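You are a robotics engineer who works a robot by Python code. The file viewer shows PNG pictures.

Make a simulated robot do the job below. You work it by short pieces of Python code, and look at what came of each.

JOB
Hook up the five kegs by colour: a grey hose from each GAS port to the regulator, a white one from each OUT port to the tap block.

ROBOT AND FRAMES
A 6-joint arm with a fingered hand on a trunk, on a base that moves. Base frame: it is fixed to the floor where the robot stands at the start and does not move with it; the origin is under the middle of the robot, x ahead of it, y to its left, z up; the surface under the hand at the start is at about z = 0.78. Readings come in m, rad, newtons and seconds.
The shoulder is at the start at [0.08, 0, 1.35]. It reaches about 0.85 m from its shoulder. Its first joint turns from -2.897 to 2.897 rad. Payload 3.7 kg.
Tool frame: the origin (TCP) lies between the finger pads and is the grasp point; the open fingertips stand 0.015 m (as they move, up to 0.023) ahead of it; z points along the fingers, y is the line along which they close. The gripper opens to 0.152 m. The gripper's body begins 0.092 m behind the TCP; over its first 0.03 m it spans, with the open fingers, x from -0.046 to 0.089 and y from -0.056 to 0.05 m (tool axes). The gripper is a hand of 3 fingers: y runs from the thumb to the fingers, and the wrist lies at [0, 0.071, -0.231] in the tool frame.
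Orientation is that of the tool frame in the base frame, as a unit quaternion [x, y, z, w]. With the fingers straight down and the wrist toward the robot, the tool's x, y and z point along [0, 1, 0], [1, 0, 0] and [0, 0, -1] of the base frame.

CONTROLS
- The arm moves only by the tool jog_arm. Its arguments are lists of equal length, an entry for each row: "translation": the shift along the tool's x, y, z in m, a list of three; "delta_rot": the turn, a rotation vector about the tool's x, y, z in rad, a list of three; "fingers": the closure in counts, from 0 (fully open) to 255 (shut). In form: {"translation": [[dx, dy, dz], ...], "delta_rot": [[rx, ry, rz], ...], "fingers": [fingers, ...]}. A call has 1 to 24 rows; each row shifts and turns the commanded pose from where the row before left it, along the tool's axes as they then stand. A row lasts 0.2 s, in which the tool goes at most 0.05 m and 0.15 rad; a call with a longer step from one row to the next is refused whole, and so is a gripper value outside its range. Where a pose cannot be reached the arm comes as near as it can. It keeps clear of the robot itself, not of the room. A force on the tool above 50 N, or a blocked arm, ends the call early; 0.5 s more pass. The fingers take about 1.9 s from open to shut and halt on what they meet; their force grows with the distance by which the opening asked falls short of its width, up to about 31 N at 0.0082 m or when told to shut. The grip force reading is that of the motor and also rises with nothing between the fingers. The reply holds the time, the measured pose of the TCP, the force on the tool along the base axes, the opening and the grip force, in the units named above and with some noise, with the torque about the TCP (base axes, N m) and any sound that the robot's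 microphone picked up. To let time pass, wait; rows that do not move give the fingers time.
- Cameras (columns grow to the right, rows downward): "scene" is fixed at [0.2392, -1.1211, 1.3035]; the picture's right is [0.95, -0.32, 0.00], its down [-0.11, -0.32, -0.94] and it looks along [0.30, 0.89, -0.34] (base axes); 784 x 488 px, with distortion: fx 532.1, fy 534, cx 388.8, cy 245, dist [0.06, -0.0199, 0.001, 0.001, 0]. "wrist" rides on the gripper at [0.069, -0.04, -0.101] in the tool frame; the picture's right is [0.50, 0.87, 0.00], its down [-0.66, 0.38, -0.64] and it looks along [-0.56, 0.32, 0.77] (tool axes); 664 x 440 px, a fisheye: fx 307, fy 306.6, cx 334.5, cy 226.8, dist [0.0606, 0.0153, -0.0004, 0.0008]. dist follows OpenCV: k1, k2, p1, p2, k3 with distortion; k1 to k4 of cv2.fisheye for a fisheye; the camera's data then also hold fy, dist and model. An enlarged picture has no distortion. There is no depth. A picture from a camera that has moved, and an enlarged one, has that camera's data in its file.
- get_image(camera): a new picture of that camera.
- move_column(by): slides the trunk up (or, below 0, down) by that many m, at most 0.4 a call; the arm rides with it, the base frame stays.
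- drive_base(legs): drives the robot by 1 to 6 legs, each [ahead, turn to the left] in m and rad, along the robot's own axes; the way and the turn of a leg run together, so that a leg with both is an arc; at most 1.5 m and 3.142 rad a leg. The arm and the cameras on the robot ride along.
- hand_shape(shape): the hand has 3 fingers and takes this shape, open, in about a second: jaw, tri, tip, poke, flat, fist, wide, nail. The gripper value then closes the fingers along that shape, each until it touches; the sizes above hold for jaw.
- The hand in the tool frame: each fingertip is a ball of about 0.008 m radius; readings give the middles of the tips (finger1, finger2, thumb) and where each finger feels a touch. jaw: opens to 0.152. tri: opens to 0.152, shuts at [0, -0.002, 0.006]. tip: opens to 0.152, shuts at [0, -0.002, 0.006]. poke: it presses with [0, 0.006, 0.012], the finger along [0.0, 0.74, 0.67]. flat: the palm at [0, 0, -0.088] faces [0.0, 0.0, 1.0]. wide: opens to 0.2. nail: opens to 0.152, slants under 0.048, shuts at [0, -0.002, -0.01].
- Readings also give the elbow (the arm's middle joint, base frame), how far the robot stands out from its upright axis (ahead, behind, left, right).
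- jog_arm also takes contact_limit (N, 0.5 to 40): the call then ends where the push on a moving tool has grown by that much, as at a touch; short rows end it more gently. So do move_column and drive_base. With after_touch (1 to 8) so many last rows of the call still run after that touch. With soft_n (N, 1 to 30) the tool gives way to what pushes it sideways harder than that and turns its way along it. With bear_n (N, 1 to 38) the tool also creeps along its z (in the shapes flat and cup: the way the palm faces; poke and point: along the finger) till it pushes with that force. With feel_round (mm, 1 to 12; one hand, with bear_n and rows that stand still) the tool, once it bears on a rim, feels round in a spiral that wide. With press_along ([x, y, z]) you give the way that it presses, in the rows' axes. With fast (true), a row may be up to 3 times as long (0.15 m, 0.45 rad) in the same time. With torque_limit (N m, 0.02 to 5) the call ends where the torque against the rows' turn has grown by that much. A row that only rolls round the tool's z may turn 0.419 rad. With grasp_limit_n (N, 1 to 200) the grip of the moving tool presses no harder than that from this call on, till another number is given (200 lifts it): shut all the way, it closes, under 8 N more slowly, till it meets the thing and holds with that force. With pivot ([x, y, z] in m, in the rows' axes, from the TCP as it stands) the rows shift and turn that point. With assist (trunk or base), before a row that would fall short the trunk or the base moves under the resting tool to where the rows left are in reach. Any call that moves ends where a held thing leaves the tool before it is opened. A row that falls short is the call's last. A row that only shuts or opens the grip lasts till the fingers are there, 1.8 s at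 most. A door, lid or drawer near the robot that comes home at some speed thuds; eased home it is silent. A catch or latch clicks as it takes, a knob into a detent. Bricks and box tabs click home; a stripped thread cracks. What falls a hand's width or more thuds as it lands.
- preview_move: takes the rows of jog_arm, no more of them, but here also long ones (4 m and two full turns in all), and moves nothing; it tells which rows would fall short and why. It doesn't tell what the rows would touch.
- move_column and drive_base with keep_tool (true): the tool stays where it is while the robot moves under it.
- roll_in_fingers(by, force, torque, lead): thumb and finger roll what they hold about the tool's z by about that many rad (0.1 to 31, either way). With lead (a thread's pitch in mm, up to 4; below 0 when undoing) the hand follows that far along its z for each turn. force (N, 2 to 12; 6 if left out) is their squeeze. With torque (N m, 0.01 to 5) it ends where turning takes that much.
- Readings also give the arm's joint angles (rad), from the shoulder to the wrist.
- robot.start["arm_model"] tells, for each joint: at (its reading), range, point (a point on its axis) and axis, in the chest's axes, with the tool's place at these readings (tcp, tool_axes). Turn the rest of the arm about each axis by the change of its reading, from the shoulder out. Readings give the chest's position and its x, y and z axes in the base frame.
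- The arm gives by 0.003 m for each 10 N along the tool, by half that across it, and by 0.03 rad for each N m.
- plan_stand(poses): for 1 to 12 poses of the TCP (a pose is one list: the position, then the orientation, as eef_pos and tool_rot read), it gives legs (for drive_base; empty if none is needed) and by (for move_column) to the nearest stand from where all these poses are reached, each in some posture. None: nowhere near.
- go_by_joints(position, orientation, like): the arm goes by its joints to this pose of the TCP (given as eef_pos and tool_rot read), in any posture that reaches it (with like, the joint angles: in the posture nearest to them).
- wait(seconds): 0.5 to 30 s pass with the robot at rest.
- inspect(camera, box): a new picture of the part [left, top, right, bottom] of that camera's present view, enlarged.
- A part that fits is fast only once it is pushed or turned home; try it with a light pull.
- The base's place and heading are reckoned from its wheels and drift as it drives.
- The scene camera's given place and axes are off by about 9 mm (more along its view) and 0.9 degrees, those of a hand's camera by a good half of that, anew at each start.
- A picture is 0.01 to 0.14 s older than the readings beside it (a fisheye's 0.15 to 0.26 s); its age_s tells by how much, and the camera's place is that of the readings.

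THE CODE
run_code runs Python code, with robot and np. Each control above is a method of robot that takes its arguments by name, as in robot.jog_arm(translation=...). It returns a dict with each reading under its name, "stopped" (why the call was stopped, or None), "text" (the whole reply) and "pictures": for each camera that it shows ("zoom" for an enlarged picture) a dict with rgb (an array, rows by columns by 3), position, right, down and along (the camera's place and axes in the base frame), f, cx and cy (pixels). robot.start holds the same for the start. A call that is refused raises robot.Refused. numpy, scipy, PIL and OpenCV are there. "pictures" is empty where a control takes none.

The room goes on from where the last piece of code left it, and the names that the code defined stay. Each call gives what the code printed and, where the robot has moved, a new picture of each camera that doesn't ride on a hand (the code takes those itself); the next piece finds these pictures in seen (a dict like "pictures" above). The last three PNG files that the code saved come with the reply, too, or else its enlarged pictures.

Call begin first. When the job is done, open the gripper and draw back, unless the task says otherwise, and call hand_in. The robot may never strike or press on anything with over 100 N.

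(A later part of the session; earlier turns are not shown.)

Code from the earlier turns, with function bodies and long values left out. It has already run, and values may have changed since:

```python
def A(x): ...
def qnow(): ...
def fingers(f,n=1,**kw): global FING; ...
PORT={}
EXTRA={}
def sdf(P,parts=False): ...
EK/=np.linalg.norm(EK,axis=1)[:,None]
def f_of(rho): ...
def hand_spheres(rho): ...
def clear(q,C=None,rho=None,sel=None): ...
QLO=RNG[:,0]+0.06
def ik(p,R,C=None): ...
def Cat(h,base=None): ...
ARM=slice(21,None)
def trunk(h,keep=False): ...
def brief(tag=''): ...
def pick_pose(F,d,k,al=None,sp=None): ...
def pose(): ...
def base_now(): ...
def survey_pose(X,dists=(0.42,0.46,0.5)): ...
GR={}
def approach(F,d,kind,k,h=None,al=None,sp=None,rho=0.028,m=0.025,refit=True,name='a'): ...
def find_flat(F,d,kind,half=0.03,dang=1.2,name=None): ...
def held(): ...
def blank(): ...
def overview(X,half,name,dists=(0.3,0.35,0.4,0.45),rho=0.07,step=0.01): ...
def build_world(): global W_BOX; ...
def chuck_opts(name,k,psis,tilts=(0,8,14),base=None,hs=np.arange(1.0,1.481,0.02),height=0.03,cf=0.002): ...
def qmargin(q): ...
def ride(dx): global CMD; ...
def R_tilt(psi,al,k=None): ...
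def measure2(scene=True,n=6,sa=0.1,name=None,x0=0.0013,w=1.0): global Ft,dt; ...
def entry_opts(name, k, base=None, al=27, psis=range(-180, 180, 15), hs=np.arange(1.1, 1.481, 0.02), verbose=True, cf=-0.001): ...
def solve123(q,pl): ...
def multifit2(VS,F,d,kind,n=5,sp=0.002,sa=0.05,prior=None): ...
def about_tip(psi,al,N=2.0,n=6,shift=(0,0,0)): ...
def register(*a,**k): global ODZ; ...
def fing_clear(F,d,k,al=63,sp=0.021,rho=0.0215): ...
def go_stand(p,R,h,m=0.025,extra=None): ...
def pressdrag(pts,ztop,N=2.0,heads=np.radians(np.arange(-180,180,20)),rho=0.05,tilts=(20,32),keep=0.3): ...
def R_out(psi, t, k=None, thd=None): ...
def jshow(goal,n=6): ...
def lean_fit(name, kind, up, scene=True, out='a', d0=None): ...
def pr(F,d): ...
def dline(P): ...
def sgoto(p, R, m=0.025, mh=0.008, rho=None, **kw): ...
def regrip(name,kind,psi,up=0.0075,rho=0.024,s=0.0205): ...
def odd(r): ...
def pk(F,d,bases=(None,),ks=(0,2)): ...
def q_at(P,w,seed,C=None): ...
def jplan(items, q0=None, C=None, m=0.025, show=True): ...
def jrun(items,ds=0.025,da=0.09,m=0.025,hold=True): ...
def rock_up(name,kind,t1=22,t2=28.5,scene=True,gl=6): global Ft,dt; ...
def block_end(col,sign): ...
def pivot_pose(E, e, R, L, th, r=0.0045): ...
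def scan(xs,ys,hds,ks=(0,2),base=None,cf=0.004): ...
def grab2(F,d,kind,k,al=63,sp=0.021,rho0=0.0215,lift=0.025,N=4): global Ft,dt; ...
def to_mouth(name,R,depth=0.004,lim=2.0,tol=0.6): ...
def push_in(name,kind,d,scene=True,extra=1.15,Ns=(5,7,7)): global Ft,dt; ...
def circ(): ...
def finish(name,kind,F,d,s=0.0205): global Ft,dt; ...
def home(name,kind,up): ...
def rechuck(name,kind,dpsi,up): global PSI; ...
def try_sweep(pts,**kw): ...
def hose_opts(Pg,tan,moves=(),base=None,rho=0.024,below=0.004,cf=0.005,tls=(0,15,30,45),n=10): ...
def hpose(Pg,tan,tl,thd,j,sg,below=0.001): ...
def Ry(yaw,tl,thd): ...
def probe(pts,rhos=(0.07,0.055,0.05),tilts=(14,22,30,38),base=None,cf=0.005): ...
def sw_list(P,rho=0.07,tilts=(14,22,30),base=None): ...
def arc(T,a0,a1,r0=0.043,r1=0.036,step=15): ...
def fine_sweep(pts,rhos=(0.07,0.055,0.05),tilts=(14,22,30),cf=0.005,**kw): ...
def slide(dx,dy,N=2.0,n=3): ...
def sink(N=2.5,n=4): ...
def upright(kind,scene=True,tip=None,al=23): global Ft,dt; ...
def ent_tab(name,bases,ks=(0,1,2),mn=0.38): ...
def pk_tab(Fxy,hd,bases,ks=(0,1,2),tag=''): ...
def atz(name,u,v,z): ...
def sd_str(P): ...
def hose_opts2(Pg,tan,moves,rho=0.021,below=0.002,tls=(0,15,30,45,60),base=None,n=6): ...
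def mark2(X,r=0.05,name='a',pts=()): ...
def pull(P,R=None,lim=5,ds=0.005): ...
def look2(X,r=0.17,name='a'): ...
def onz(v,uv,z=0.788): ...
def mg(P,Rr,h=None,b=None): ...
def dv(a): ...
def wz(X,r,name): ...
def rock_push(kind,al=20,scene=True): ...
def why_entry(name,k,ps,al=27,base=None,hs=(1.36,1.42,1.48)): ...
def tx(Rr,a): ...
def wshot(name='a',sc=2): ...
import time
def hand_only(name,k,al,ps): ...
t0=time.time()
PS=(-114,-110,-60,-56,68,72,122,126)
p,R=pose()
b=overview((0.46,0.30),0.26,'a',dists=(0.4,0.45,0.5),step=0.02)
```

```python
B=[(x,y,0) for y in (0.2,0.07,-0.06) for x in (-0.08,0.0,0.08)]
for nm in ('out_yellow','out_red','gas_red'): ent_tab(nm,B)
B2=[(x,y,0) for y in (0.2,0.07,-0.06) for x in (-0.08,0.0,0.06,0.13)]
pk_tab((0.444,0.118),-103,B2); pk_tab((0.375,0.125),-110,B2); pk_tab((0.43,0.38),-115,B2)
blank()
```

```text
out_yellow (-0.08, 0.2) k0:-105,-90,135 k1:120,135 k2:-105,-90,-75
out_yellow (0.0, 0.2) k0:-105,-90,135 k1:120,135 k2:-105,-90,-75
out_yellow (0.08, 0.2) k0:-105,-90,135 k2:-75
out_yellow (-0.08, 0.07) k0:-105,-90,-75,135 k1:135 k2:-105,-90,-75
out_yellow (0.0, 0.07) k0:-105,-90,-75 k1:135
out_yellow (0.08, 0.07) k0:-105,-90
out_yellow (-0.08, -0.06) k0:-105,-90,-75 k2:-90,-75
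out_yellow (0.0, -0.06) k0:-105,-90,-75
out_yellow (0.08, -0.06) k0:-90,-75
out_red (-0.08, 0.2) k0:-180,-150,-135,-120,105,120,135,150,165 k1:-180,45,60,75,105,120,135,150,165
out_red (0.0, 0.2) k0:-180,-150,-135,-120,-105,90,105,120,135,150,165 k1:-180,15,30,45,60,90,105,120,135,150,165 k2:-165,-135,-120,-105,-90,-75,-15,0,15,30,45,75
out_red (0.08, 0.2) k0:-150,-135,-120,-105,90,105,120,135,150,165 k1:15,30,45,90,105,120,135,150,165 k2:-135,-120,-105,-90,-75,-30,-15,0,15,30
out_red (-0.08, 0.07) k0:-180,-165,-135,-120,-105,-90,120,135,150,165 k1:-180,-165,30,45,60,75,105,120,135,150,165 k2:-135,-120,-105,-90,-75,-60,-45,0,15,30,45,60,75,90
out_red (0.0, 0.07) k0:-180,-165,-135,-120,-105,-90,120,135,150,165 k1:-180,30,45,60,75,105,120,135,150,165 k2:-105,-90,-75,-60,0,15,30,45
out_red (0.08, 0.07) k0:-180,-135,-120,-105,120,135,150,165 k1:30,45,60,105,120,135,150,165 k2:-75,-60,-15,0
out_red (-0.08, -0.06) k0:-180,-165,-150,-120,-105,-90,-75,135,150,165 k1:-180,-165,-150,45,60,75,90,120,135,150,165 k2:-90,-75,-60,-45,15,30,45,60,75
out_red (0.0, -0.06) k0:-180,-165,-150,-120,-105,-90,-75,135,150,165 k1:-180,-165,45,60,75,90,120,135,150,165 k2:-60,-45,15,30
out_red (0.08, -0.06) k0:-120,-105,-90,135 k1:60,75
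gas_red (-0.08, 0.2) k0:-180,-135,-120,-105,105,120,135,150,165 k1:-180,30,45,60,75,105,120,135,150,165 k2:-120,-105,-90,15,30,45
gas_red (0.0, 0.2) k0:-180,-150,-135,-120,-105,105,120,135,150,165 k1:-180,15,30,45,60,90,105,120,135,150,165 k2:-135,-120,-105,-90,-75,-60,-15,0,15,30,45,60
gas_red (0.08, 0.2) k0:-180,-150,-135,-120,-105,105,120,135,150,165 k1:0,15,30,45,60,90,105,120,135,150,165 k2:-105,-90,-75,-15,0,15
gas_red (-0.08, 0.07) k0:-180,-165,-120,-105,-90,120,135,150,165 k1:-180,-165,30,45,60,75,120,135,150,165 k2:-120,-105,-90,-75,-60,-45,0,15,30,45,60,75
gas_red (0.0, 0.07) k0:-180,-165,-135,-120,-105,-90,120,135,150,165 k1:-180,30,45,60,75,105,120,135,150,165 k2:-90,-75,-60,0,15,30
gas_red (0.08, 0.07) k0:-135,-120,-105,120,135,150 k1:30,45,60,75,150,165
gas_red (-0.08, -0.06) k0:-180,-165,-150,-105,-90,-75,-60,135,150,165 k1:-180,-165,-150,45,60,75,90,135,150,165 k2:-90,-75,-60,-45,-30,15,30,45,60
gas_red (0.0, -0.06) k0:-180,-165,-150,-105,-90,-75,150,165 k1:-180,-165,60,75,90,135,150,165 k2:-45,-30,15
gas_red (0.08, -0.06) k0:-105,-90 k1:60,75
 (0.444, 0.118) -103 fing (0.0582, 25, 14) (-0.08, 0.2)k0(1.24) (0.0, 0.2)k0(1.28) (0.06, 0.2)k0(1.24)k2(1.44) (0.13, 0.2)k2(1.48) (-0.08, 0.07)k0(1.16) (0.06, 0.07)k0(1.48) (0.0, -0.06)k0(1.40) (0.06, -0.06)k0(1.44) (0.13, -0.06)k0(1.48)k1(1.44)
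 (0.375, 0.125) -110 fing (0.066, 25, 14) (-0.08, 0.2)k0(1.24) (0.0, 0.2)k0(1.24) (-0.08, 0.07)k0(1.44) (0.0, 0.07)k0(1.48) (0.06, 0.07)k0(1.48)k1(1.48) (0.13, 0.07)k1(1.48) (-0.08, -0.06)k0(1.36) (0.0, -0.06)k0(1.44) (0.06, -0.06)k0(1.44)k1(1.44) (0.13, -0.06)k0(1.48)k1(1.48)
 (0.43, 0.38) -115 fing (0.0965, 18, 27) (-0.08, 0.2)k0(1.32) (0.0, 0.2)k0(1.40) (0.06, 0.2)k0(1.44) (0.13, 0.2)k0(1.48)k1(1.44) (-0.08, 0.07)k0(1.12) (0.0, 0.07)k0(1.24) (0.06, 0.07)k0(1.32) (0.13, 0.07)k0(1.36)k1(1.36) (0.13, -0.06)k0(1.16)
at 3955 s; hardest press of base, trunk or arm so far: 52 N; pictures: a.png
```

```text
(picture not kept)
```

```python
B3=[(x,y,0) for y in (0.07,-0.06,-0.2) for x in (0.0,0.08,0.16)]
for P in ((0.44,0.22),):
    for hd in range(-180,180,20): pk_tab(P,hd,B3,ks=(0,2))
blank()
```

```text
(0.44, 0.22) -180 fing (0.072, 24, 3) (0.08, 0.07)k0(1.40) (0.16, 0.07)k0(1.48)
 (0.44, 0.22) -160 fing (0.0667, 23, 3) (0.0, 0.07)k0(1.36) (0.08, 0.07)k0(1.40) (0.16, 0.07)k0(1.48) (0.16, -0.06)k0(1.40)
 (0.44, 0.22) -140 fing (0.0642, 18, 3) (0.0, 0.07)k0(1.36) (0.08, 0.07)k0(1.40) (0.16, 0.07)k0(1.48) (0.0, -0.06)k0(1.24) (0.08, -0.06)k0(1.32) (0.16, -0.06)k0(1.40)
 (0.44, 0.22) -120 fing (0.0725, 18, 3) (0.0, 0.07)k0(1.40) (0.08, 0.07)k0(1.44) (0.16, 0.07)k0(1.48) (0.0, -0.06)k0(1.28) (0.08, -0.06)k0(1.36) (0.16, -0.06)k0(1.40) (0.08, -0.2)k0(1.12)
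 (0.44, 0.22) -100 fing (0.0806, 25, 3) (0.0, 0.07)k0(1.44) (0.08, 0.07)k0(1.48) (0.16, 0.07)k0(1.48) (0.0, -0.06)k0(1.32) (0.08, -0.06)k0(1.36) (0.16, -0.06)k0(1.40) (0.08, -0.2)k0(1.16) (0.16, -0.2)k0(1.24)
 (0.44, 0.22) -80 fing (0.0914, 25, 3) (0.0, 0.07)k0(1.20) (0.16, 0.07)k0(1.48) (0.08, -0.06)k0(1.44) (0.16, -0.06)k0(1.44) (0.08, -0.2)k0(1.28) (0.16, -0.2)k0(1.28)
 (0.44, 0.22) -60 fing (0.1108, 25, 3) (0.0, 0.07)k0(1.28)k2(1.36) (0.08, 0.07)k0(1.24)k2(1.44) (0.0, -0.06)k0(1.20) (0.08, -0.06)k0(1.20) (0.16, -0.06)k0(1.48) (0.16, -0.2)k0(1.36)
 (0.44, 0.22) -40 fing (0.1267, 4, 3) (0.0, 0.07)k0(1.48)k2(1.40) (0.08, 0.07)k0(1.24)k2(1.44) (0.16, 0.07)k2(1.48) (0.0, -0.06)k0(1.44)k2(1.32) (0.08, -0.06)k0(1.24)k2(1.36) (0.16, -0.06)k0(1.24) (0.0, -0.2)k0(1.24) (0.08, -0.2)k0(1.16) (0.16, -0.2)k0(1.16)
 (0.44, 0.22) -20 fing (0.1223, 4, 3) (0.0, 0.07)k0(1.48)k2(1.16) (0.08, 0.07)k2(1.48) (0.16, 0.07)k2(1.48) (0.0, -0.06)k0(1.44)k2(1.36) (0.08, -0.06)k0(1.24)k2(1.40) (0.16, -0.06)k0(1.24)k2(1.44) (0.0, -0.2)k0(1.32)k2(1.20) (0.08, -0.2)k0(1.36)k2(1.28) (0.16, -0.2)k0(1.20)k2(1.28)
 (0.44, 0.22) 0 fing (0.1209, 4, 3) (0.0, 0.07)k0(1.48)k2(1.48) (0.0, -0.06)k0(1.44)k2(1.12) (0.08, -0.06)k0(1.48)k2(1.16) (0.16, -0.06)k0(1.24)k2(1.48) (0.0, -0.2)k0(1.36)k2(1.28) (0.08, -0.2)k0(1.40)k2(1.12) (0.16, -0.2)k0(1.24)k2(1.20)
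 (0.44, 0.22) 20 fing (0.1228, 4, 3) (0.0, 0.07)k0(1.48) (0.0, -0.06)k0(1.44)k2(1.20) (0.08, -0.06)k0(1.48)k2(1.16) (0.16, -0.06)k0(1.24)k2(1.48) (0.0, -0.2)k0(1.36)k2(1.36) (0.08, -0.2)k0(1.40)k2(1.16) (0.16, -0.2)k0(1.24)k2(1.20)
 (0.44, 0.22) 40 fing (0.099, 28, 14) (0.0, 0.07)k0(1.48)k2(1.48) (0.08, 0.07)k0(1.48) (0.0, -0.06)k0(1.44) (0.08, -0.06)k0(1.48) (0.16, -0.06)k0(1.48) (0.0, -0.2)k0(1.32)k2(1.32) (0.08, -0.2)k0(1.40)k2(1.44) (0.16, -0.2)k0(1.44)k2(1.44)
 (0.44, 0.22) 60 fing (0.0782, 28, 14) (0.0, 0.07)k0(1.44)k2(1.48) (0.08, 0.07)k0(1.48) (0.0, -0.06)k0(1.40)k2(1.20) (0.08, -0.06)k0(1.48)k2(1.48) (0.16, -0.06)k0(1.48) (0.0, -0.2)k0(1.32)k2(1.32) (0.08, -0.2)k0(1.40) (0.16, -0.2)k0(1.44)k2(1.36)
 (0.44, 0.22) 80 fing (0.0696, 28, 14) (0.08, 0.07)k0(1.48) (0.08, -0.06)k0(1.44) (0.16, -0.06)k0(1.48) (0.08, -0.2)k0(1.36) (0.16, -0.2)k0(1.40)
 (0.44, 0.22) 100 fing (0.0731, 27, 14) (0.08, 0.07)k0(1.48) (0.16, -0.06)k0(1.48)
 (0.44, 0.22) 120 fing (0.0692, 11, 3) 
 (0.44, 0.22) 140 fing (0.0646, 11, 3) 
 (0.44, 0.22) 160 fing (0.0668, 22, 3) (0.16, 0.07)k0(1.48)
at 3955 s; hardest press of base, trunk or arm so far: 52 N; pictures: a.png
```

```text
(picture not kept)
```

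```python
b=overview((0.43,0.14),0.09,'a',dists=(0.22,0.26,0.3),step=0.01); print(b)
```

```text
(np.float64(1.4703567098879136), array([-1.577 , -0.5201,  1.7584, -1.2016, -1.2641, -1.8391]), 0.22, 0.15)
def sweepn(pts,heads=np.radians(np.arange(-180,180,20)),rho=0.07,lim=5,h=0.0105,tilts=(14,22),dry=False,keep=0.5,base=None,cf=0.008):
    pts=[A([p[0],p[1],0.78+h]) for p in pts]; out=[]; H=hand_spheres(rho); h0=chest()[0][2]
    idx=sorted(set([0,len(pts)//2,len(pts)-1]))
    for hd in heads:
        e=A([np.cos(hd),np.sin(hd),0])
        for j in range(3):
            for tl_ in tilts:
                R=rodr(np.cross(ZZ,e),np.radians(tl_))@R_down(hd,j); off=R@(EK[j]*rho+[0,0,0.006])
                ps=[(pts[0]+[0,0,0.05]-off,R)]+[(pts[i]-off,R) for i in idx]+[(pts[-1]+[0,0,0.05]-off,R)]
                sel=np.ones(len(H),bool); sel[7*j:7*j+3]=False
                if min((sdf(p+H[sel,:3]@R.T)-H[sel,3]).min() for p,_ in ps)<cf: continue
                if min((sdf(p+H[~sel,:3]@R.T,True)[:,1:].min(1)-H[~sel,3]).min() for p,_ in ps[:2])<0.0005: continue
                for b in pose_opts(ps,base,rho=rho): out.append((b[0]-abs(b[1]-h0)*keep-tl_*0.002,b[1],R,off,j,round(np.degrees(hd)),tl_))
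at 3965 s; hardest press of base, trunk or arm so far: 52 N; pictures: scene, a.png
```

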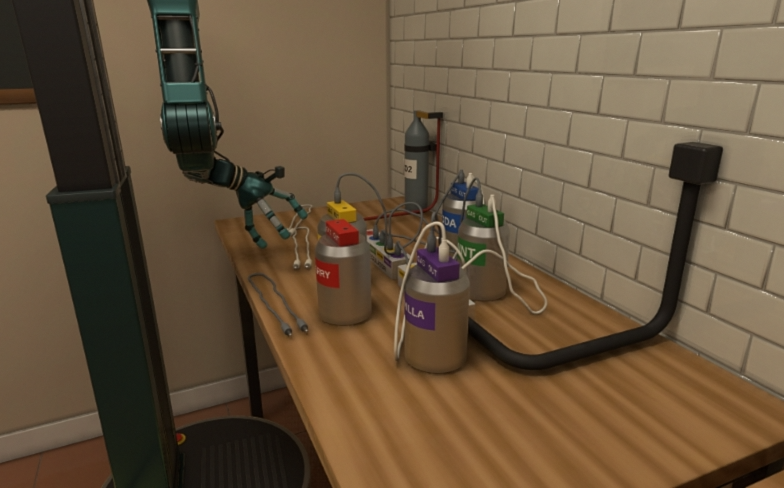

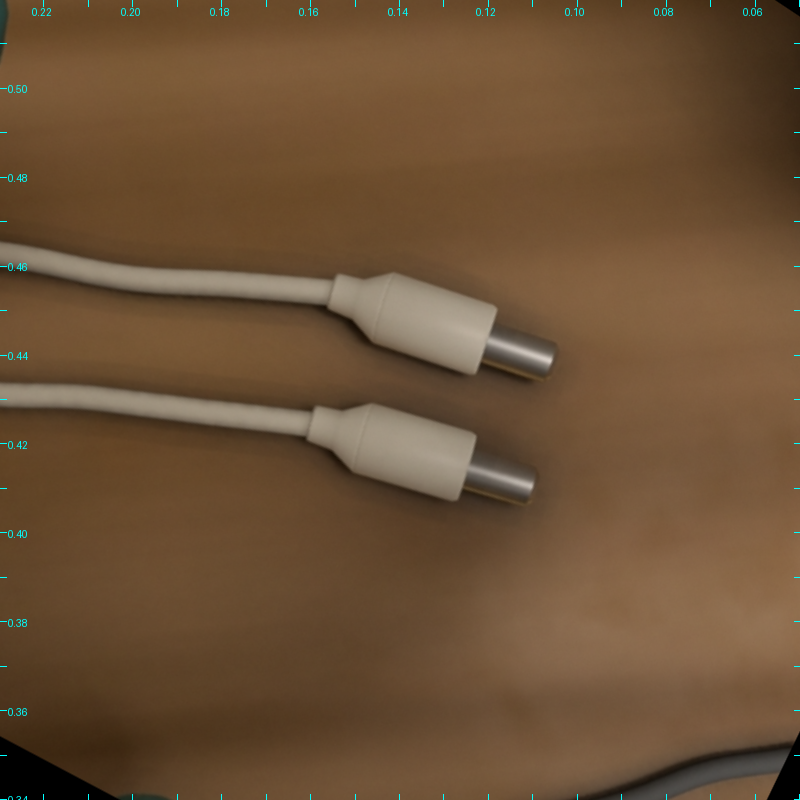

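```python
fine_sweep([(0.4415,0.174),(0.433,0.156),(0.424,0.143),(0.40,0.146),(0.382,0.150)])
b=overview((0.42,0.14),0.09,'a',dists=(0.22,0.26,0.3),step=0.01)
```

```text
Traceback (most recent call last):
  File "code555", line 1, in <module>
    fine_sweep([(0.4415,0.174),(0.433,0.156),(0.424,0.143),(0.40,0.146),(0.382,0.150)])
    ~~~~~~~~~~^^^^^^^^^^^^^^^^^^^^^^^^^^^^^^^^^^^^^^^^^^^^^^^^^^^^^^^^^^^^^^^^^^^^^^^^^
  File "code420", line 11, in fine_sweep
    raise AssertionError('no sweep at all')
AssertionError: no sweep at all
at 3965 s; hardest press of base, trunk or arm so far: 52 N; pictures: none, as the robot has not moved
```

```python
pts=[(0.4415,0.174),(0.433,0.156),(0.424,0.143),(0.40,0.146),(0.382,0.150)]
for bx in (0.06,0.03,0.0,-0.04): probe(pts,base=(bx,0.07,0))
B2=[(x,0.07,0) for x in (-0.08,-0.04,0.0,0.03,0.06)]
pk_tab((0.4435,0.121),-108,B2); pk_tab((0.375,0.128),-106,B2); blank()
```

```text
[(0.4415, 0.174), (0.433, 0.156), (0.424, 0.143), (0.4, 0.146), (0.382, 0.15)] 0.07 sweep 0.4 1.48 2 -90 14
[(0.4415, 0.174), (0.433, 0.156), (0.424, 0.143), (0.4, 0.146), (0.382, 0.15)] 0.07 sweep 0.46 1.48 2 45 38
[(0.4415, 0.174), (0.433, 0.156), (0.424, 0.143), (0.4, 0.146), (0.382, 0.15)] 0.07 sweep 0.53 1.48 2 -75 14
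[(0.4415, 0.174), (0.433, 0.156), (0.424, 0.143), (0.4, 0.146), (0.382, 0.15)] 0.07 sweep 0.56 1.46 2 -60 14
 (0.4435, 0.121) -108 fing (0.0546, 25, 14) (0.0, 0.07)k0(1.48) (0.03, 0.07)k0(1.48) (0.06, 0.07)k0(1.48)
 (0.375, 0.128) -106 fing (0.0736, 25, 14) (-0.04, 0.07)k0(1.48) (0.0, 0.07)k0(1.48) (0.03, 0.07)k0(1.48) (0.06, 0.07)k0(1.48)k1(1.48)
at 3965 s; hardest press of base, trunk or arm so far: 52 N; pictures: a.png
```

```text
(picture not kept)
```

```python
p,R=pose(); sgoto(p+[0,0,0.10],R)
ride(-0.133)
fingers(f_of(0.06)); survey_pose([0.62,0.04,0.83]); register(half=0.024); register(); print(base_now())
b=overview((0.43,0.14),0.09,'a',dists=(0.22,0.26,0.3),step=0.01)
```

```text
ride clearance 0.1334868868153982
None {} [ 0.0116  0.0736 -0.0102]
register 4 ['tap_yellow', 'tap_red', 'gas_red', 'out_red'] shift mm [-2.4 -0.4  0.6] rot -0.0016 resid max 0.3
register 4 ['tap_yellow', 'tap_red', 'gas_red', 'out_red'] shift mm [0.1 0.2 0.5] rot -0.0003 resid max 0.28
[ 0.0093  0.0745 -0.0121]
at 3980 s; hardest press of base, trunk or arm so far: 52 N; pictures: scene, a.png
```

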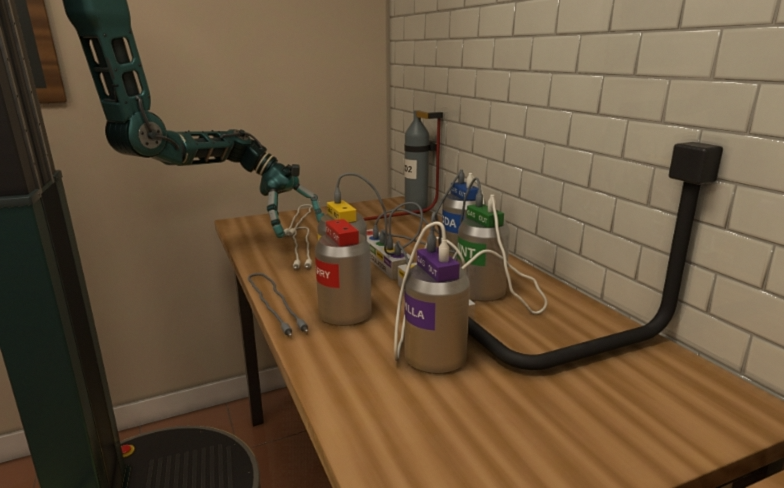

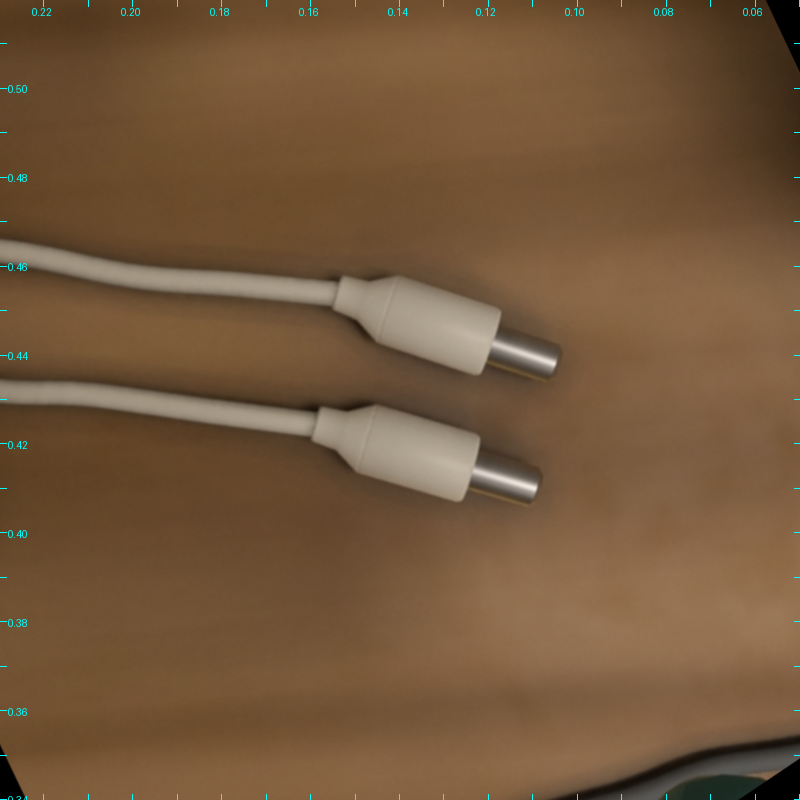

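```python
fine_sweep([(0.4415,0.174),(0.433,0.156),(0.424,0.143),(0.40,0.146),(0.382,0.150)])
b=overview((0.42,0.14),0.09,'a',dists=(0.22,0.26,0.3),step=0.01)
```

```text
sweep 0.51 1.48 2 -75 14
in F [-0.1, -0.6, 0.8] open 0.1221 grip 0.1 rho [69.6 70.1 69.3] tz [6.1 6.5 5.2] h [35.  34.2 10.6] touch []
swept F [-0.1, 0.6, 0.1] open 0.1221 grip 0.0 rho [69.6 70.1 69.3] tz [6.1 6.5 5.2] h [35.  34.5 10.8] touch []
at 3996 s; hardest press of base, trunk or arm so far: 52 N; pictures: scene, a.png
```

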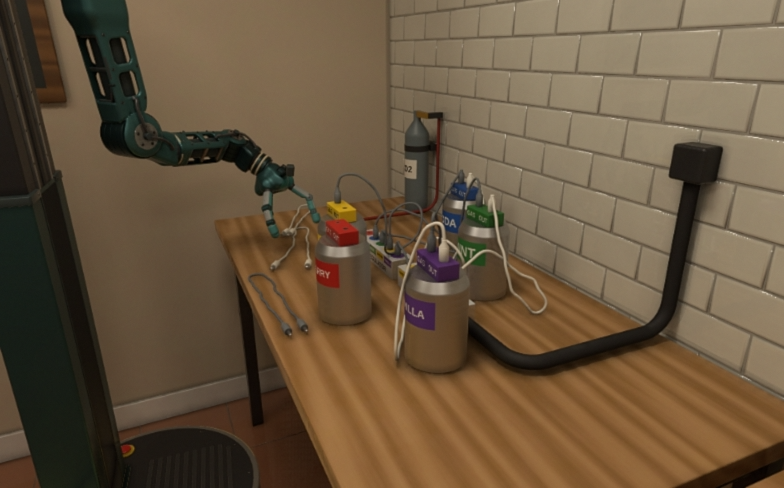

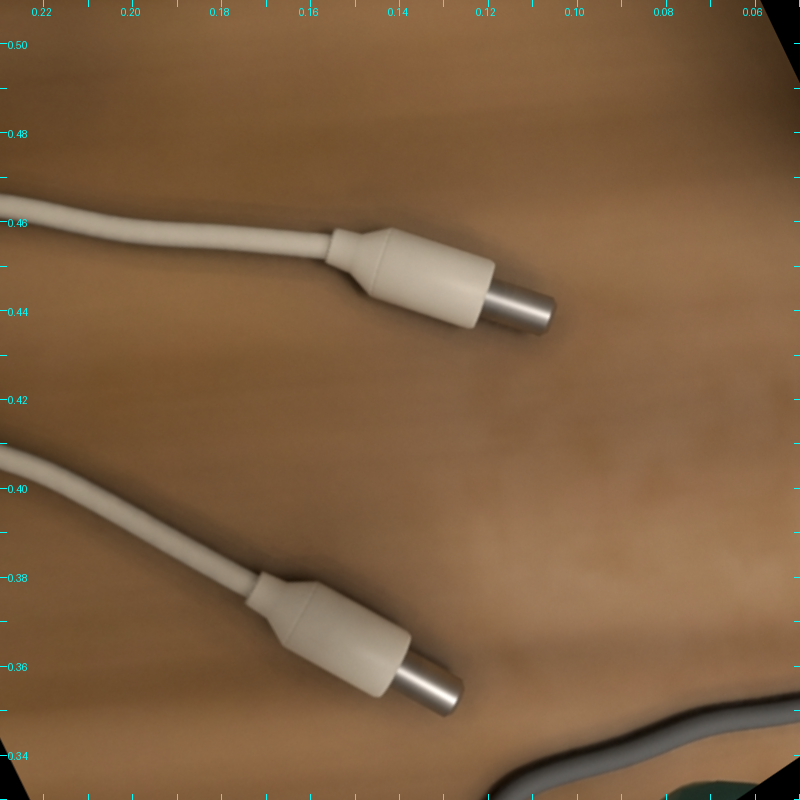

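```python
F,d=find_flat(A([0.4435,0.121,0.788]),dv(-108),'w',0.01,0.3)
g=pick_pose(F,d,0,63,0.021); print('pick',ik(*g,Cat(1.48)).round(2))
for b in ((0.01,0.074,-0.012),(-0.05,0.074,-0.012),(-0.1,0.074,-0.012)):
    print(b); entry_opts('out_yellow',0,b,al=25,psis=list(range(-130,-50,8))+list(range(110,180,8)))
    print(' chuck',chuck_opts('out_yellow',0,range(-180,180,12),tilts=(0,),base=b))
blank()
```

```text
found 0.72 [0.4434 0.1212 0.788 ] [-0.3104 -0.9506  0.    ] [(193, 214, 214)]
pick [-0.43  0.35  0.69 -0.67 -0.74 -2.63]
(0.01, 0.074, -0.012)
   0 (0.522, -114, 1.48, -0.0, 0.011, [0.53, 0.21, 1.61, 0.8, -1.24, 2.6], (1.42, 1.48))
   0 (0.6, -106, 1.48, 0.004, 0.011, [0.55, 0.26, 1.53, 0.87, -1.34, 2.48], (1.36, 1.48))
   0 (0.6, -98, 1.48, 0.004, 0.011, [0.55, 0.32, 1.45, 0.92, -1.43, 2.37], (1.34, 1.48))
   0 (0.589, -90, 1.48, 0.004, 0.011, [0.55, 0.37, 1.36, 0.96, -1.52, 2.26], (1.32, 1.48))
   0 (0.513, -82, 1.48, 0.004, 0.011, [0.55, 0.43, 1.26, 0.98, -1.61, 2.15], (1.36, 1.48))
   0 (0.407, -74, 1.48, 0.001, 0.011, [0.54, 0.49, 1.16, 0.98, -1.69, 2.05], (1.42, 1.48))
   0 (0.16, 126, 1.48, 0.003, 0.005, [-0.06, 0.31, 1.47, -1.0, -1.81, -1.2], (1.48, 1.48))
   0 (0.277, 134, 1.48, 0.003, 0.002, [-0.05, 0.25, 1.55, -0.99, -1.7, -1.3], (1.42, 1.48))
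 chuck [(0.4, -108, 0, 1.48, 0.26, 0.024, 0.009), (0.41, -96, 0, 1.48, 0.35, 0.019, 0.011)]
(-0.05, 0.074, -0.012)
   0 (0.528, -114, 1.48, -0.0, 0.011, [0.46, 0.37, 1.37, 0.79, -1.13, 2.59], (1.4, 1.48))
   0 (0.6, -106, 1.48, 0.004, 0.011, [0.47, 0.43, 1.28, 0.87, -1.22, 2.45], (1.34, 1.48))
   0 (0.6, -98, 1.48, 0.004, 0.011, [0.48, 0.49, 1.17, 0.92, -1.31, 2.32], (1.3, 1.48))
   0 (0.589, -90, 1.48, 0.004, 0.011, [0.48, 0.56, 1.05, 0.96, -1.39, 2.19], (1.24, 1.48))
   0 (0.566, -82, 1.48, 0.004, 0.011, [0.48, 0.63, 0.91, 0.98, -1.47, 2.06], (1.28, 1.48))
   0 (0.503, -74, 1.46, 0.001, 0.011, [0.47, 0.7, 0.85, 0.98, -1.59, 2.0], (1.32, 1.48))
   0 (0.227, 126, 1.48, 0.003, 0.005, [-0.05, 0.51, 1.14, -0.98, -1.73, -1.09], (1.44, 1.48))
   0 (0.338, 134, 1.48, 0.003, 0.002, [-0.04, 0.44, 1.25, -0.98, -1.64, -1.21], (1.4, 1.48))
 chuck [(0.39, -108, 0, 1.48, 0.25, 0.024, 0.009), (0.41, -96, 0, 1.48, 0.46, 0.019, 0.011), (0.22, 144, 0, 1.48, 0.11, 0.019, 0.011)]
(-0.1, 0.074, -0.012)
   0 (0.563, -114, 1.48, -0.0, 0.011, [0.41, 0.53, 1.1, 0.81, -1.02, 2.54], (1.38, 1.48))
   0 (0.6, -106, 1.48, 0.004, 0.011, [0.42, 0.59, 0.98, 0.89, -1.1, 2.38], (1.32, 1.48))
   0 (0.6, -98, 1.46, 0.004, 0.011, [0.43, 0.66, 0.94, 0.93, -1.23, 2.3], (1.24, 1.48))
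   0 (0.589, -90, 1.42, 0.004, 0.011, [0.44, 0.73, 0.96, 0.94, -1.4, 2.28], (1.16, 1.48))
   0 (0.566, -82, 1.38, 0.004, 0.011, [0.44, 0.81, 0.94, 0.96, -1.55, 2.26], (1.14, 1.44))
   0 (0.46, -74, 1.36, 0.001, 0.011, [0.43, 0.9, 0.83, 0.98, -1.65, 2.17], (1.2, 1.4))
   0 (0.274, 126, 1.46, 0.003, 0.005, [-0.05, 0.71, 0.84, -0.97, -1.68, -1.02], (1.4, 1.48))
   0 (0.413, 134, 1.48, 0.003, 0.002, [-0.04, 0.64, 0.9, -0.98, -1.55, -1.09], (1.34, 1.48))
 chuck [(0.4, -108, 0, 1.48, 0.26, 0.024, 0.009), (0.41, -96, 0, 1.48, 0.48, 0.019, 0.011), (0.25, 144, 0, 1.44, 0.14, 0.019, 0.011)]
at 3996 s; hardest press of base, trunk or arm so far: 52 N; pictures: a.png
```

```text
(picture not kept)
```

```python
GR['k']=0
bb=(-0.1,0.075,-0.012)
for P in ((0.45,0.25,1.15),(0.5,0.25,1.25),(0.52,0.25,1.35),(0.54,0.22,1.43)):
    for t in (15,30,45):
        print(P,t,[mg(P,R_out(ps,t,0,15),1.48,bb) for ps in (-110,-150,170,130,90,50,10,-30,-70,-100)])
print(QLO if 'QLO' in globals() else [ (j['range']) for j in robot.start['arm_model']['joints']] if 'joints' in robot.start['arm_model'] else robot.start['arm_model'])
blank()
```

```text
(0.45, 0.25, 1.15) 15 [(-0.03, -3.0), (0.29, -2.3), (-0.06, -1.8), (-0.42, -1.2), (-0.64, -0.3), (-0.56, 0.8), (-0.24, 1.5), (0.12, 2.1), (0.29, 2.6), (-0.2, -3.1)]
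(0.45, 0.25, 1.15) 30 [(0.03, -2.9), (0.49, -2.2), (0.09, -1.6), (-0.31, -1.1), (-0.55, -0.2), (-0.46, 0.7), (-0.13, 1.4), (0.3, 1.9), (0.41, 2.5), (-0.19, -3.1)]
(0.45, 0.25, 1.15) 45 [(0.16, -2.8), (0.34, -1.9), (0.3, -1.4), (-0.12, -0.9), (-0.36, -0.2), (-0.28, 0.6), (0.07, 1.2), (0.42, 1.7), (0.3, 2.3), (-0.15, -3.1)]
(0.5, 0.25, 1.25) 15 [(-0.08, -3.0), (0.18, -2.5), (-0.11, -1.9), (-0.44, -1.3), (-0.66, -0.3), (-0.6, 0.8), (-0.31, 1.6), (0.02, 2.1), (0.25, 2.7), (-0.17, 3.1)]
(0.5, 0.25, 1.25) 30 [(-0.06, -3.0), (0.37, -2.4), (0.01, -1.8), (-0.38, -1.2), (-0.64, -0.3), (-0.57, 0.8), (-0.24, 1.5), (0.15, 2.0), (0.34, 2.6), (-0.16, 3.1)]
(0.5, 0.25, 1.25) 45 [(-0.01, -3.0), (0.43, -2.2), (0.19, -1.6), (-0.24, -1.1), (-0.51, -0.3), (-0.45, 0.7), (-0.1, 1.3), (0.35, 1.9), (0.38, 2.5), (-0.16, 3.1)]
(0.52, 0.25, 1.35) 15 [(-0.11, -3.1), (0.07, -2.6), (-0.16, -2.0), (-0.47, -1.3), (-0.66, -0.4), (-0.62, 0.8), (-0.36, 1.6), (-0.07, 2.2), (0.12, 2.7), (-0.17, 3.1)]
(0.52, 0.25, 1.35) 30 [(-0.11, -3.0), (0.22, -2.5), (-0.08, -2.0), (-0.44, -1.4), (-0.72, -0.4), (-0.65, 0.8), (-0.32, 1.6), (0.03, 2.2), (0.26, 2.7), (-0.15, 3.1)]
(0.52, 0.25, 1.35) 45 [(-0.08, -3.0), (0.44, -2.4), (0.07, -1.8), (-0.35, -1.3), (-0.65, -0.4), (-0.58, 0.8), (-0.22, 1.5), (0.19, 2.0), (0.36, 2.6), (-0.14, 3.1)]
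(0.54, 0.22, 1.43) 15 [(-0.15, -3.1), (0.03, -2.6), (-0.16, -2.1), (-0.41, -1.4), None, None, (-0.36, 1.5), (-0.1, 2.2), (0.06, 2.7), (-0.14, 3.1)]
(0.54, 0.22, 1.43) 30 [(-0.14, -3.1), (0.14, -2.6), (-0.11, -2.1), (-0.44, -1.4), (-0.71, -0.5), (-0.67, 0.8), (-0.36, 1.6), (-0.03, 2.2), (0.18, 2.7), (-0.14, 3.1)]
(0.54, 0.22, 1.43) 45 [(-0.13, -3.1), (0.32, -2.5), (0.0, -2.0), (-0.38, -1.4), (-0.69, -0.5), (-0.64, 0.8), (-0.29, 1.5), (0.09, 2.1), (0.32, 2.6), (-0.12, 3.1)]
[-2.8023 -1.0919  0.38   -2.8023 -1.9471 -2.942 ]
at 3996 s; hardest press of base, trunk or arm so far: 52 N; pictures: a.png
```

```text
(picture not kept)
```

```python
for hd in (-108,-90,-75):
  g=pick_pose(F,dv(hd),0,63,0.021)
  for bx in (-0.14,-0.1,-0.05,0.01):
    s=[]
    for h in (1.08,1.12,1.16,1.2,1.24,1.3):
        C=Cat(h,(bx,0.075,-0.012)); q=ik(*g,C); q2=ik(g[0]+[0,0,0.05],g[1],C)
        if q is None or q2 is None: continue
        if min(qmargin(q),qmargin(q2))>0: s.append('%.2f:q6 %.2f/%.2f m%.2f c%.3f q5 %.2f'%(h,q[5],q2[5],min(qmargin(q),qmargin(q2)),clear(q,C,0.02,ARM),q[4]))
    print(hd,bx,' | '.join(s))
blank()
```

```text
-108 -0.14 1.08:q6 2.91/2.86 m0.03 c0.055 q5 -1.78
-108 -0.1 1.12:q6 2.93/2.87 m0.02 c0.055 q5 -1.79
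-108 -0.05 
-108 0.01 
-90 -0.14 1.08:q6 2.65/2.62 m0.03 c0.061 q5 -1.80 | 1.12:q6 2.67/2.64 m0.12 c0.073 q5 -1.69 | 1.16:q6 2.69/2.66 m0.23 c0.073 q5 -1.58 | 1.20:q6 2.72/2.69 m0.22 c0.073 q5 -1.46 | 1.24:q6 2.75/2.71 m0.19 c0.073 q5 -1.33 | 1.30:q6 2.80/2.76 m0.14 c0.073 q5 -1.12
-90 -0.1 1.12:q6 2.67/2.63 m0.02 c0.063 q5 -1.79 | 1.16:q6 2.70/2.66 m0.13 c0.073 q5 -1.67 | 1.20:q6 2.73/2.69 m0.22 c0.073 q5 -1.54 | 1.24:q6 2.76/2.72 m0.19 c0.073 q5 -1.41 | 1.30:q6 2.81/2.76 m0.13 c0.073 q5 -1.21
-90 -0.05 1.16:q6 2.70/2.66 m0.02 c0.069 q5 -1.77 | 1.20:q6 2.74/2.70 m0.15 c0.073 q5 -1.63 | 1.24:q6 2.77/2.73 m0.17 c0.073 q5 -1.50 | 1.30:q6 2.83/2.78 m0.11 c0.073 q5 -1.29
-90 0.01 1.20:q6 2.77/2.71 m0.05 c0.073 q5 -1.72 | 1.24:q6 2.81/2.76 m0.13 c0.073 q5 -1.57 | 1.30:q6 2.88/2.82 m0.07 c0.073 q5 -1.36
-75 -0.14 1.12:q6 2.44/2.43 m0.09 c0.073 q5 -1.72 | 1.16:q6 2.45/2.44 m0.20 c0.073 q5 -1.60 | 1.20:q6 2.46/2.45 m0.32 c0.073 q5 -1.47 | 1.24:q6 2.46/2.45 m0.44 c0.073 q5 -1.34 | 1.30:q6 2.48/2.47 m0.46 c0.073 q5 -1.13
-75 -0.1 1.16:q6 2.46/2.45 m0.11 c0.073 q5 -1.68 | 1.20:q6 2.47/2.46 m0.23 c0.073 q5 -1.55 | 1.24:q6 2.48/2.47 m0.36 c0.073 q5 -1.41 | 1.30:q6 2.50/2.49 m0.44 c0.073 q5 -1.20
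-75 -0.05 1.16:q6 2.49/2.47 m0.00 c0.073 q5 -1.77 | 1.20:q6 2.50/2.48 m0.14 c0.073 q5 -1.63 | 1.24:q6 2.51/2.50 m0.28 c0.073 q5 -1.48 | 1.30:q6 2.53/2.52 m0.39 c0.073 q5 -1.27
-75 0.01 1.20:q6 2.54/2.51 m0.05 c0.073 q5 -1.70 | 1.24:q6 2.56/2.54 m0.21 c0.073 q5 -1.54 | 1.30:q6 2.59/2.57 m0.18 c0.073 q5 -1.31
at 3996 s; hardest press of base, trunk or arm so far: 52 N; pictures: a.png
```

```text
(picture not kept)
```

```python
fine_sweep([(0.420,0.112),(0.436,0.109),(0.453,0.108)])
b=overview((0.44,0.14),0.09,'a',dists=(0.22,0.26,0.3),step=0.01)
```

```text
sweep 0.57 1.48 2 -75 14
in F [0.9, -0.4, -0.5] open 0.1221 grip 0.1 rho [69.6 70.1 69.3] tz [6.1 6.5 5.2] h [36.9 36.6 12.6] touch []
swept F [-0.3, -0.2, -0.4] open 0.1221 grip 0.1 rho [69.6 70.1 69.3] tz [6.1 6.5 5.2] h [35.9 35.6 11.6] touch []
at 4010 s; hardest press of base, trunk or arm so far: 52 N; pictures: scene, a.png
```

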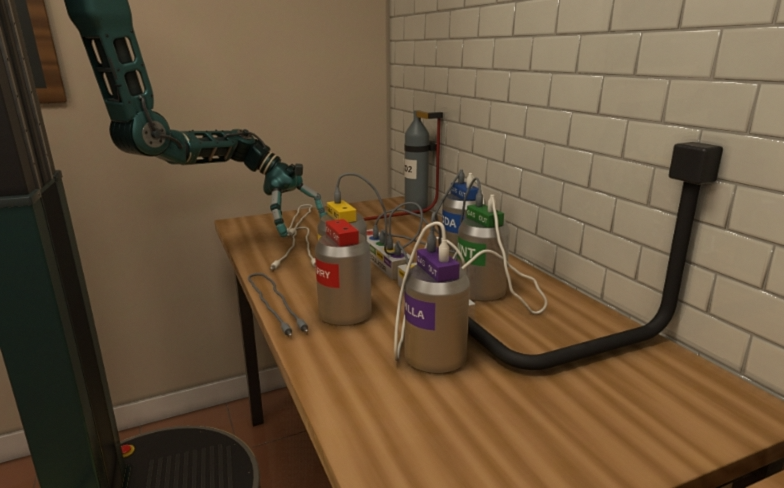

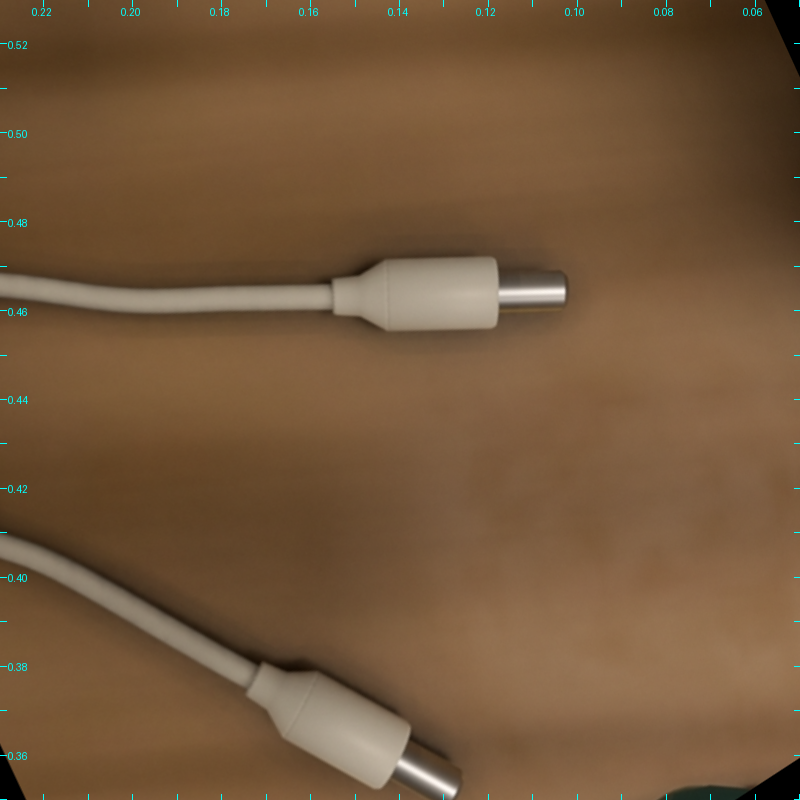

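```python
p,R=pose(); sgoto(p+[0,0,0.08],R); ride(-0.09)
fingers(f_of(0.06)); survey_pose([0.6,0.0,0.85]); register(half=0.024); register(); print(base_now())
b=overview((0.45,0.14),0.09,'b',dists=(0.22,0.26,0.3),step=0.01)
F,d=find_flat(A([0.464,0.118,0.788]),dv(-88),'w',0.012,0.3)
g=pick_pose(F,d,0,63,0.021)
for h in (1.16,1.2,1.24,1.28): print(h,ik(*g,Cat(h)).round(2),qmargin(ik(*g,Cat(h))).round(2),qmargin(ik(g[0]+[0,0,0.05],g[1],Cat(h))).round(2))
```

```text
ride clearance 0.11969874081872492
None {} [-0.081   0.0739 -0.0011]
register 4 ['reg_red', 'tap_yellow', 'out_yellow', 'gas_red'] shift mm [-1.9 -0.6 -0.3] rot -0.0011 resid max 0.25
register 4 ['reg_red', 'tap_yellow', 'out_yellow', 'gas_red'] shift mm [ 0.   0.1 -0.3] rot -0.0002 resid max 0.24
[-0.0828  0.0743 -0.0023]
found 0.68 [0.464  0.1175 0.788 ] [ 0.0335 -0.9994  0.    ] [(185, 214, 214)]
1.16 [-0.31  0.5   1.72 -0.21 -1.66  2.66] 0.28 0.14
1.2 [-0.31  0.45  1.65 -0.21 -1.53  2.69] 0.25 0.26
1.24 [-0.31  0.41  1.55 -0.21 -1.4   2.72] 0.23 0.26
1.28 [-0.31  0.39  1.44 -0.22 -1.27  2.75] 0.2 0.23
at 4024 s; hardest press of base, trunk or arm so far: 52 N; pictures: scene, b.png
```

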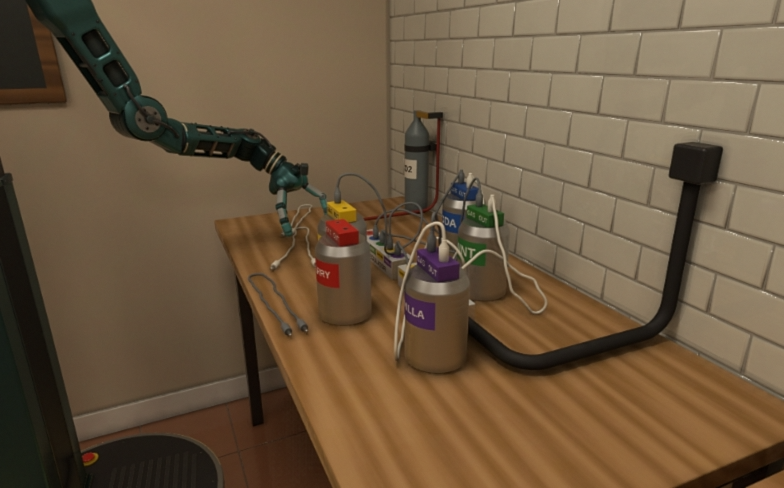

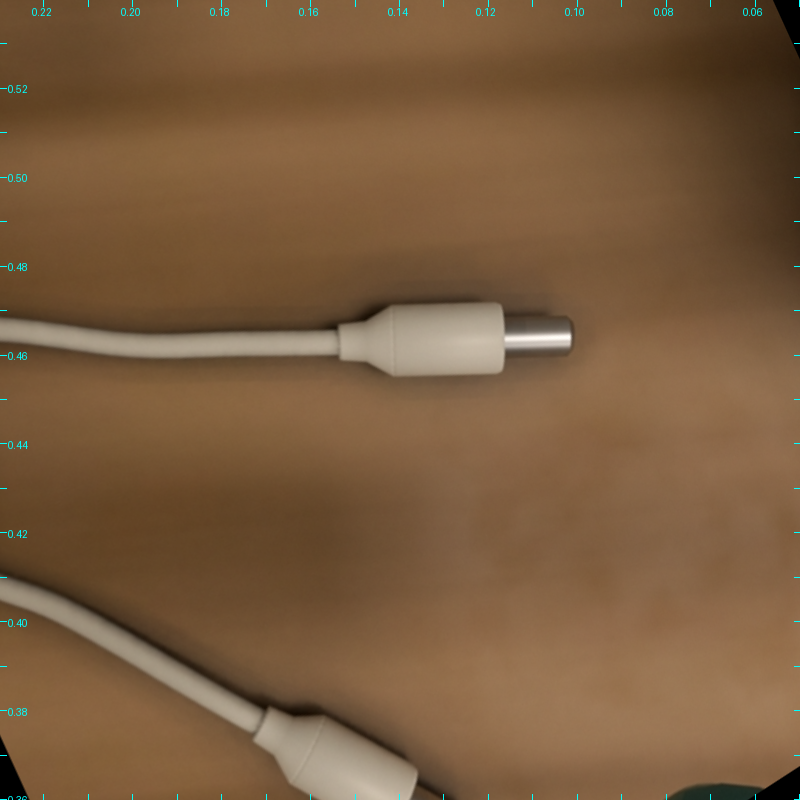

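```python
F,d=approach(F,d,'w',0,h=1.22,al=63,sp=0.021,name='a'); print(F,d,qnow().round(2))
```

```text
trunk 1.22 [(0.536, 1.22, 0.24, 0.066)]
plug [0.4638 0.1197 0.788 ] [ 0.0541 -0.9985  0.    ] [(127, 146, 196)] moved [-0.0003  0.0022  0.    ]
[0.4638 0.1197 0.788 ] [ 0.0541 -0.9985  0.    ] [-0.31  0.49  1.7  -0.21 -1.62  2.67]
at 4042 s; hardest press of base, trunk or arm so far: 52 N; pictures: scene, a.png
```

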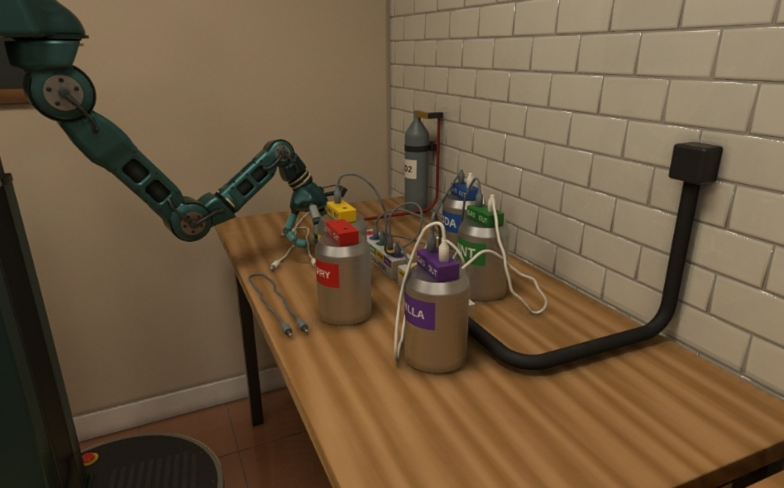

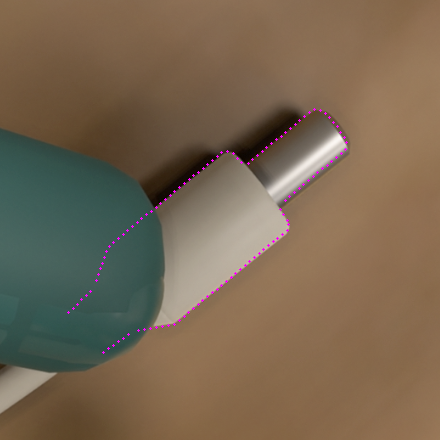

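```python
ok=grab2(F,d,'w',0); print(ok)
if ok: VS=measure2(scene=True,sa=0.05,name='a')
```

```text
STOP: stopped in row 20: the force on the tool changed by as much as was asked; the commanded po
down F [0.01, -0.06, 0.93] open 0.0267 grip 0.1 rho [21.1 22.  21.9] tz [ -9.1  -9.9 -10. ] h [22.   8.3  8.5] touch [None, None, [-5, -25, -3]]
   off along 1.4 lat -0.9 z -2.4
near F [-0.04, -0.22, 2.43] open 0.0232 grip 0.2 rho [20.  20.1 18.8] tz [-10.2 -10.4 -10.8] h [22.   8.4  9.1] touch [None, [-22, 7, -2], [-5, -22, -3]]
shut F [-0.4, -1.32, 3.86] open 0.0187 grip 5.7 rho [16.7 15.5 15.6] tz [-12.3 -10.7 -10.8] h [22.1  9.6  9.5] touch [[10, 8, -6], [-11, 2, -9], [-3, -11, -10]]
lift F [0.22, -0.05, -0.21] open 0.0159 grip 7.5 rho [15.5 15.6 15. ] tz [-10.4 -10.7 -10.1] h [43.3 32.8 32.6] touch [[10, 4, -5], [-11, 1, -8], [-4, -10, -9]]
True
  fit 120 tip [17.3 11.4  8.4] [0.7265 0.4732 0.4982] [(92, 93, 193), (30, 33, 105)] [[-0.9, 0.3]]
  fit 120 tip [17.4 11.4  8.3] [0.7317 0.4707 0.493 ] [(94, 96, 193), (28, 34, 105)] [[-1.0, 0.3]]
alpha 60.1 side 2.7  sp 18.5  axis offset from pinch (u,v,z) mm [-1.  -0.4  1.9]
at 4058 s; hardest press of base, trunk or arm so far: 52 N; pictures: scene, a.png
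```

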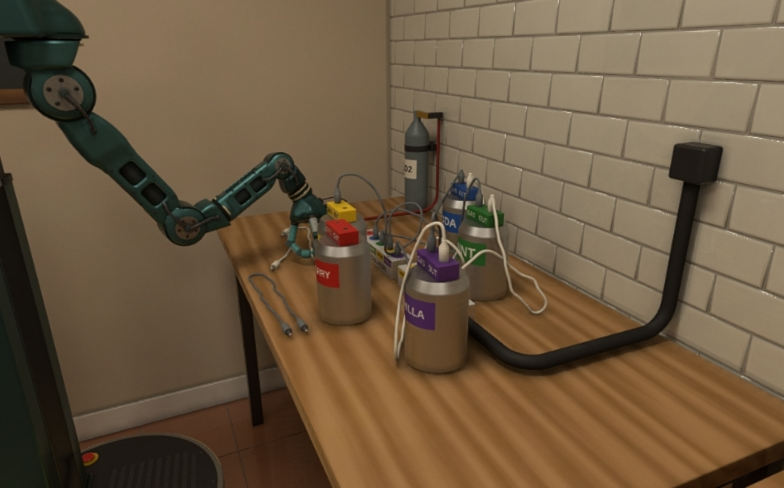

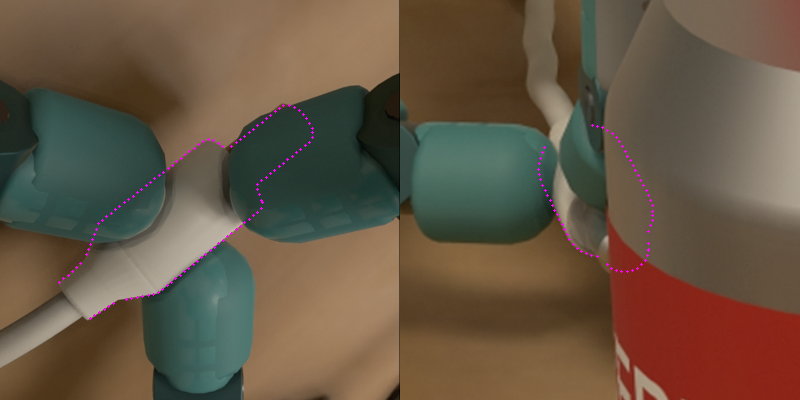

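```python
p,R=pose(); R1=R_tilt(np.radians(-78),24)
print(mg(p+[0,0.03,0.04],R1))
pull(p+[0,0.03,0.04],R1,lim=3)
trunk(1.48); brief(); print(pose()[0],held())
for P,t in (((0.5,0.22,1.2),25),((0.53,0.24,1.3),30),((0.55,0.25,1.43),35)): print(P,[mg(P,R_out(ps,t,0,15)) for ps in (-85,-75,-65,-55)])
look2(A([0.45,0.25,0.92]),0.28)
```

```text
(0.26, 2.7)
pull: ('arm', array([0.073, 0.073, 0.073, 0.068, 0.064, 0.06 , 0.056, 0.053, 0.047, 0.037, 0.027, 0.017, 0.01 ]))
pulled F [-0.13, -0.19, 0.11] open 0.0154 grip 8.2 rho [15.5 15.6 15. ] tz [-10.4 -10.7 -10.1] h [43.3 32.8 32.6] touch [[9, 3, -4], [-12, 2, -8], [-3, -9, -9]]
[0.4633 0.128  0.8069]
 F [0.1, -0.3, -0.6] open 0.0153 grip 8.1 rho [15.4 16.  15. ] tz [-11.3  -9.3 -10.1] h [300.4 288.  289. ] touch [[8, 3, -4], [-11, 3, -8], [-4, -12, -8]]
[0.4635 0.1282 1.0633] True
(0.5, 0.22, 1.2) [(0.13, 2.8), (0.29, 2.6), (0.42, 2.5), (0.35, 2.3)]
(0.53, 0.24, 1.3) [(0.08, 2.9), (0.23, 2.7), (0.33, 2.6), (0.27, 2.4)]
(0.55, 0.25, 1.43) [(0.05, 2.9), (0.18, 2.8), (0.22, 2.6), (0.17, 2.5)]
at 4062 s; hardest press of base, trunk or arm so far: 52 N; pictures: scene, a.png
```

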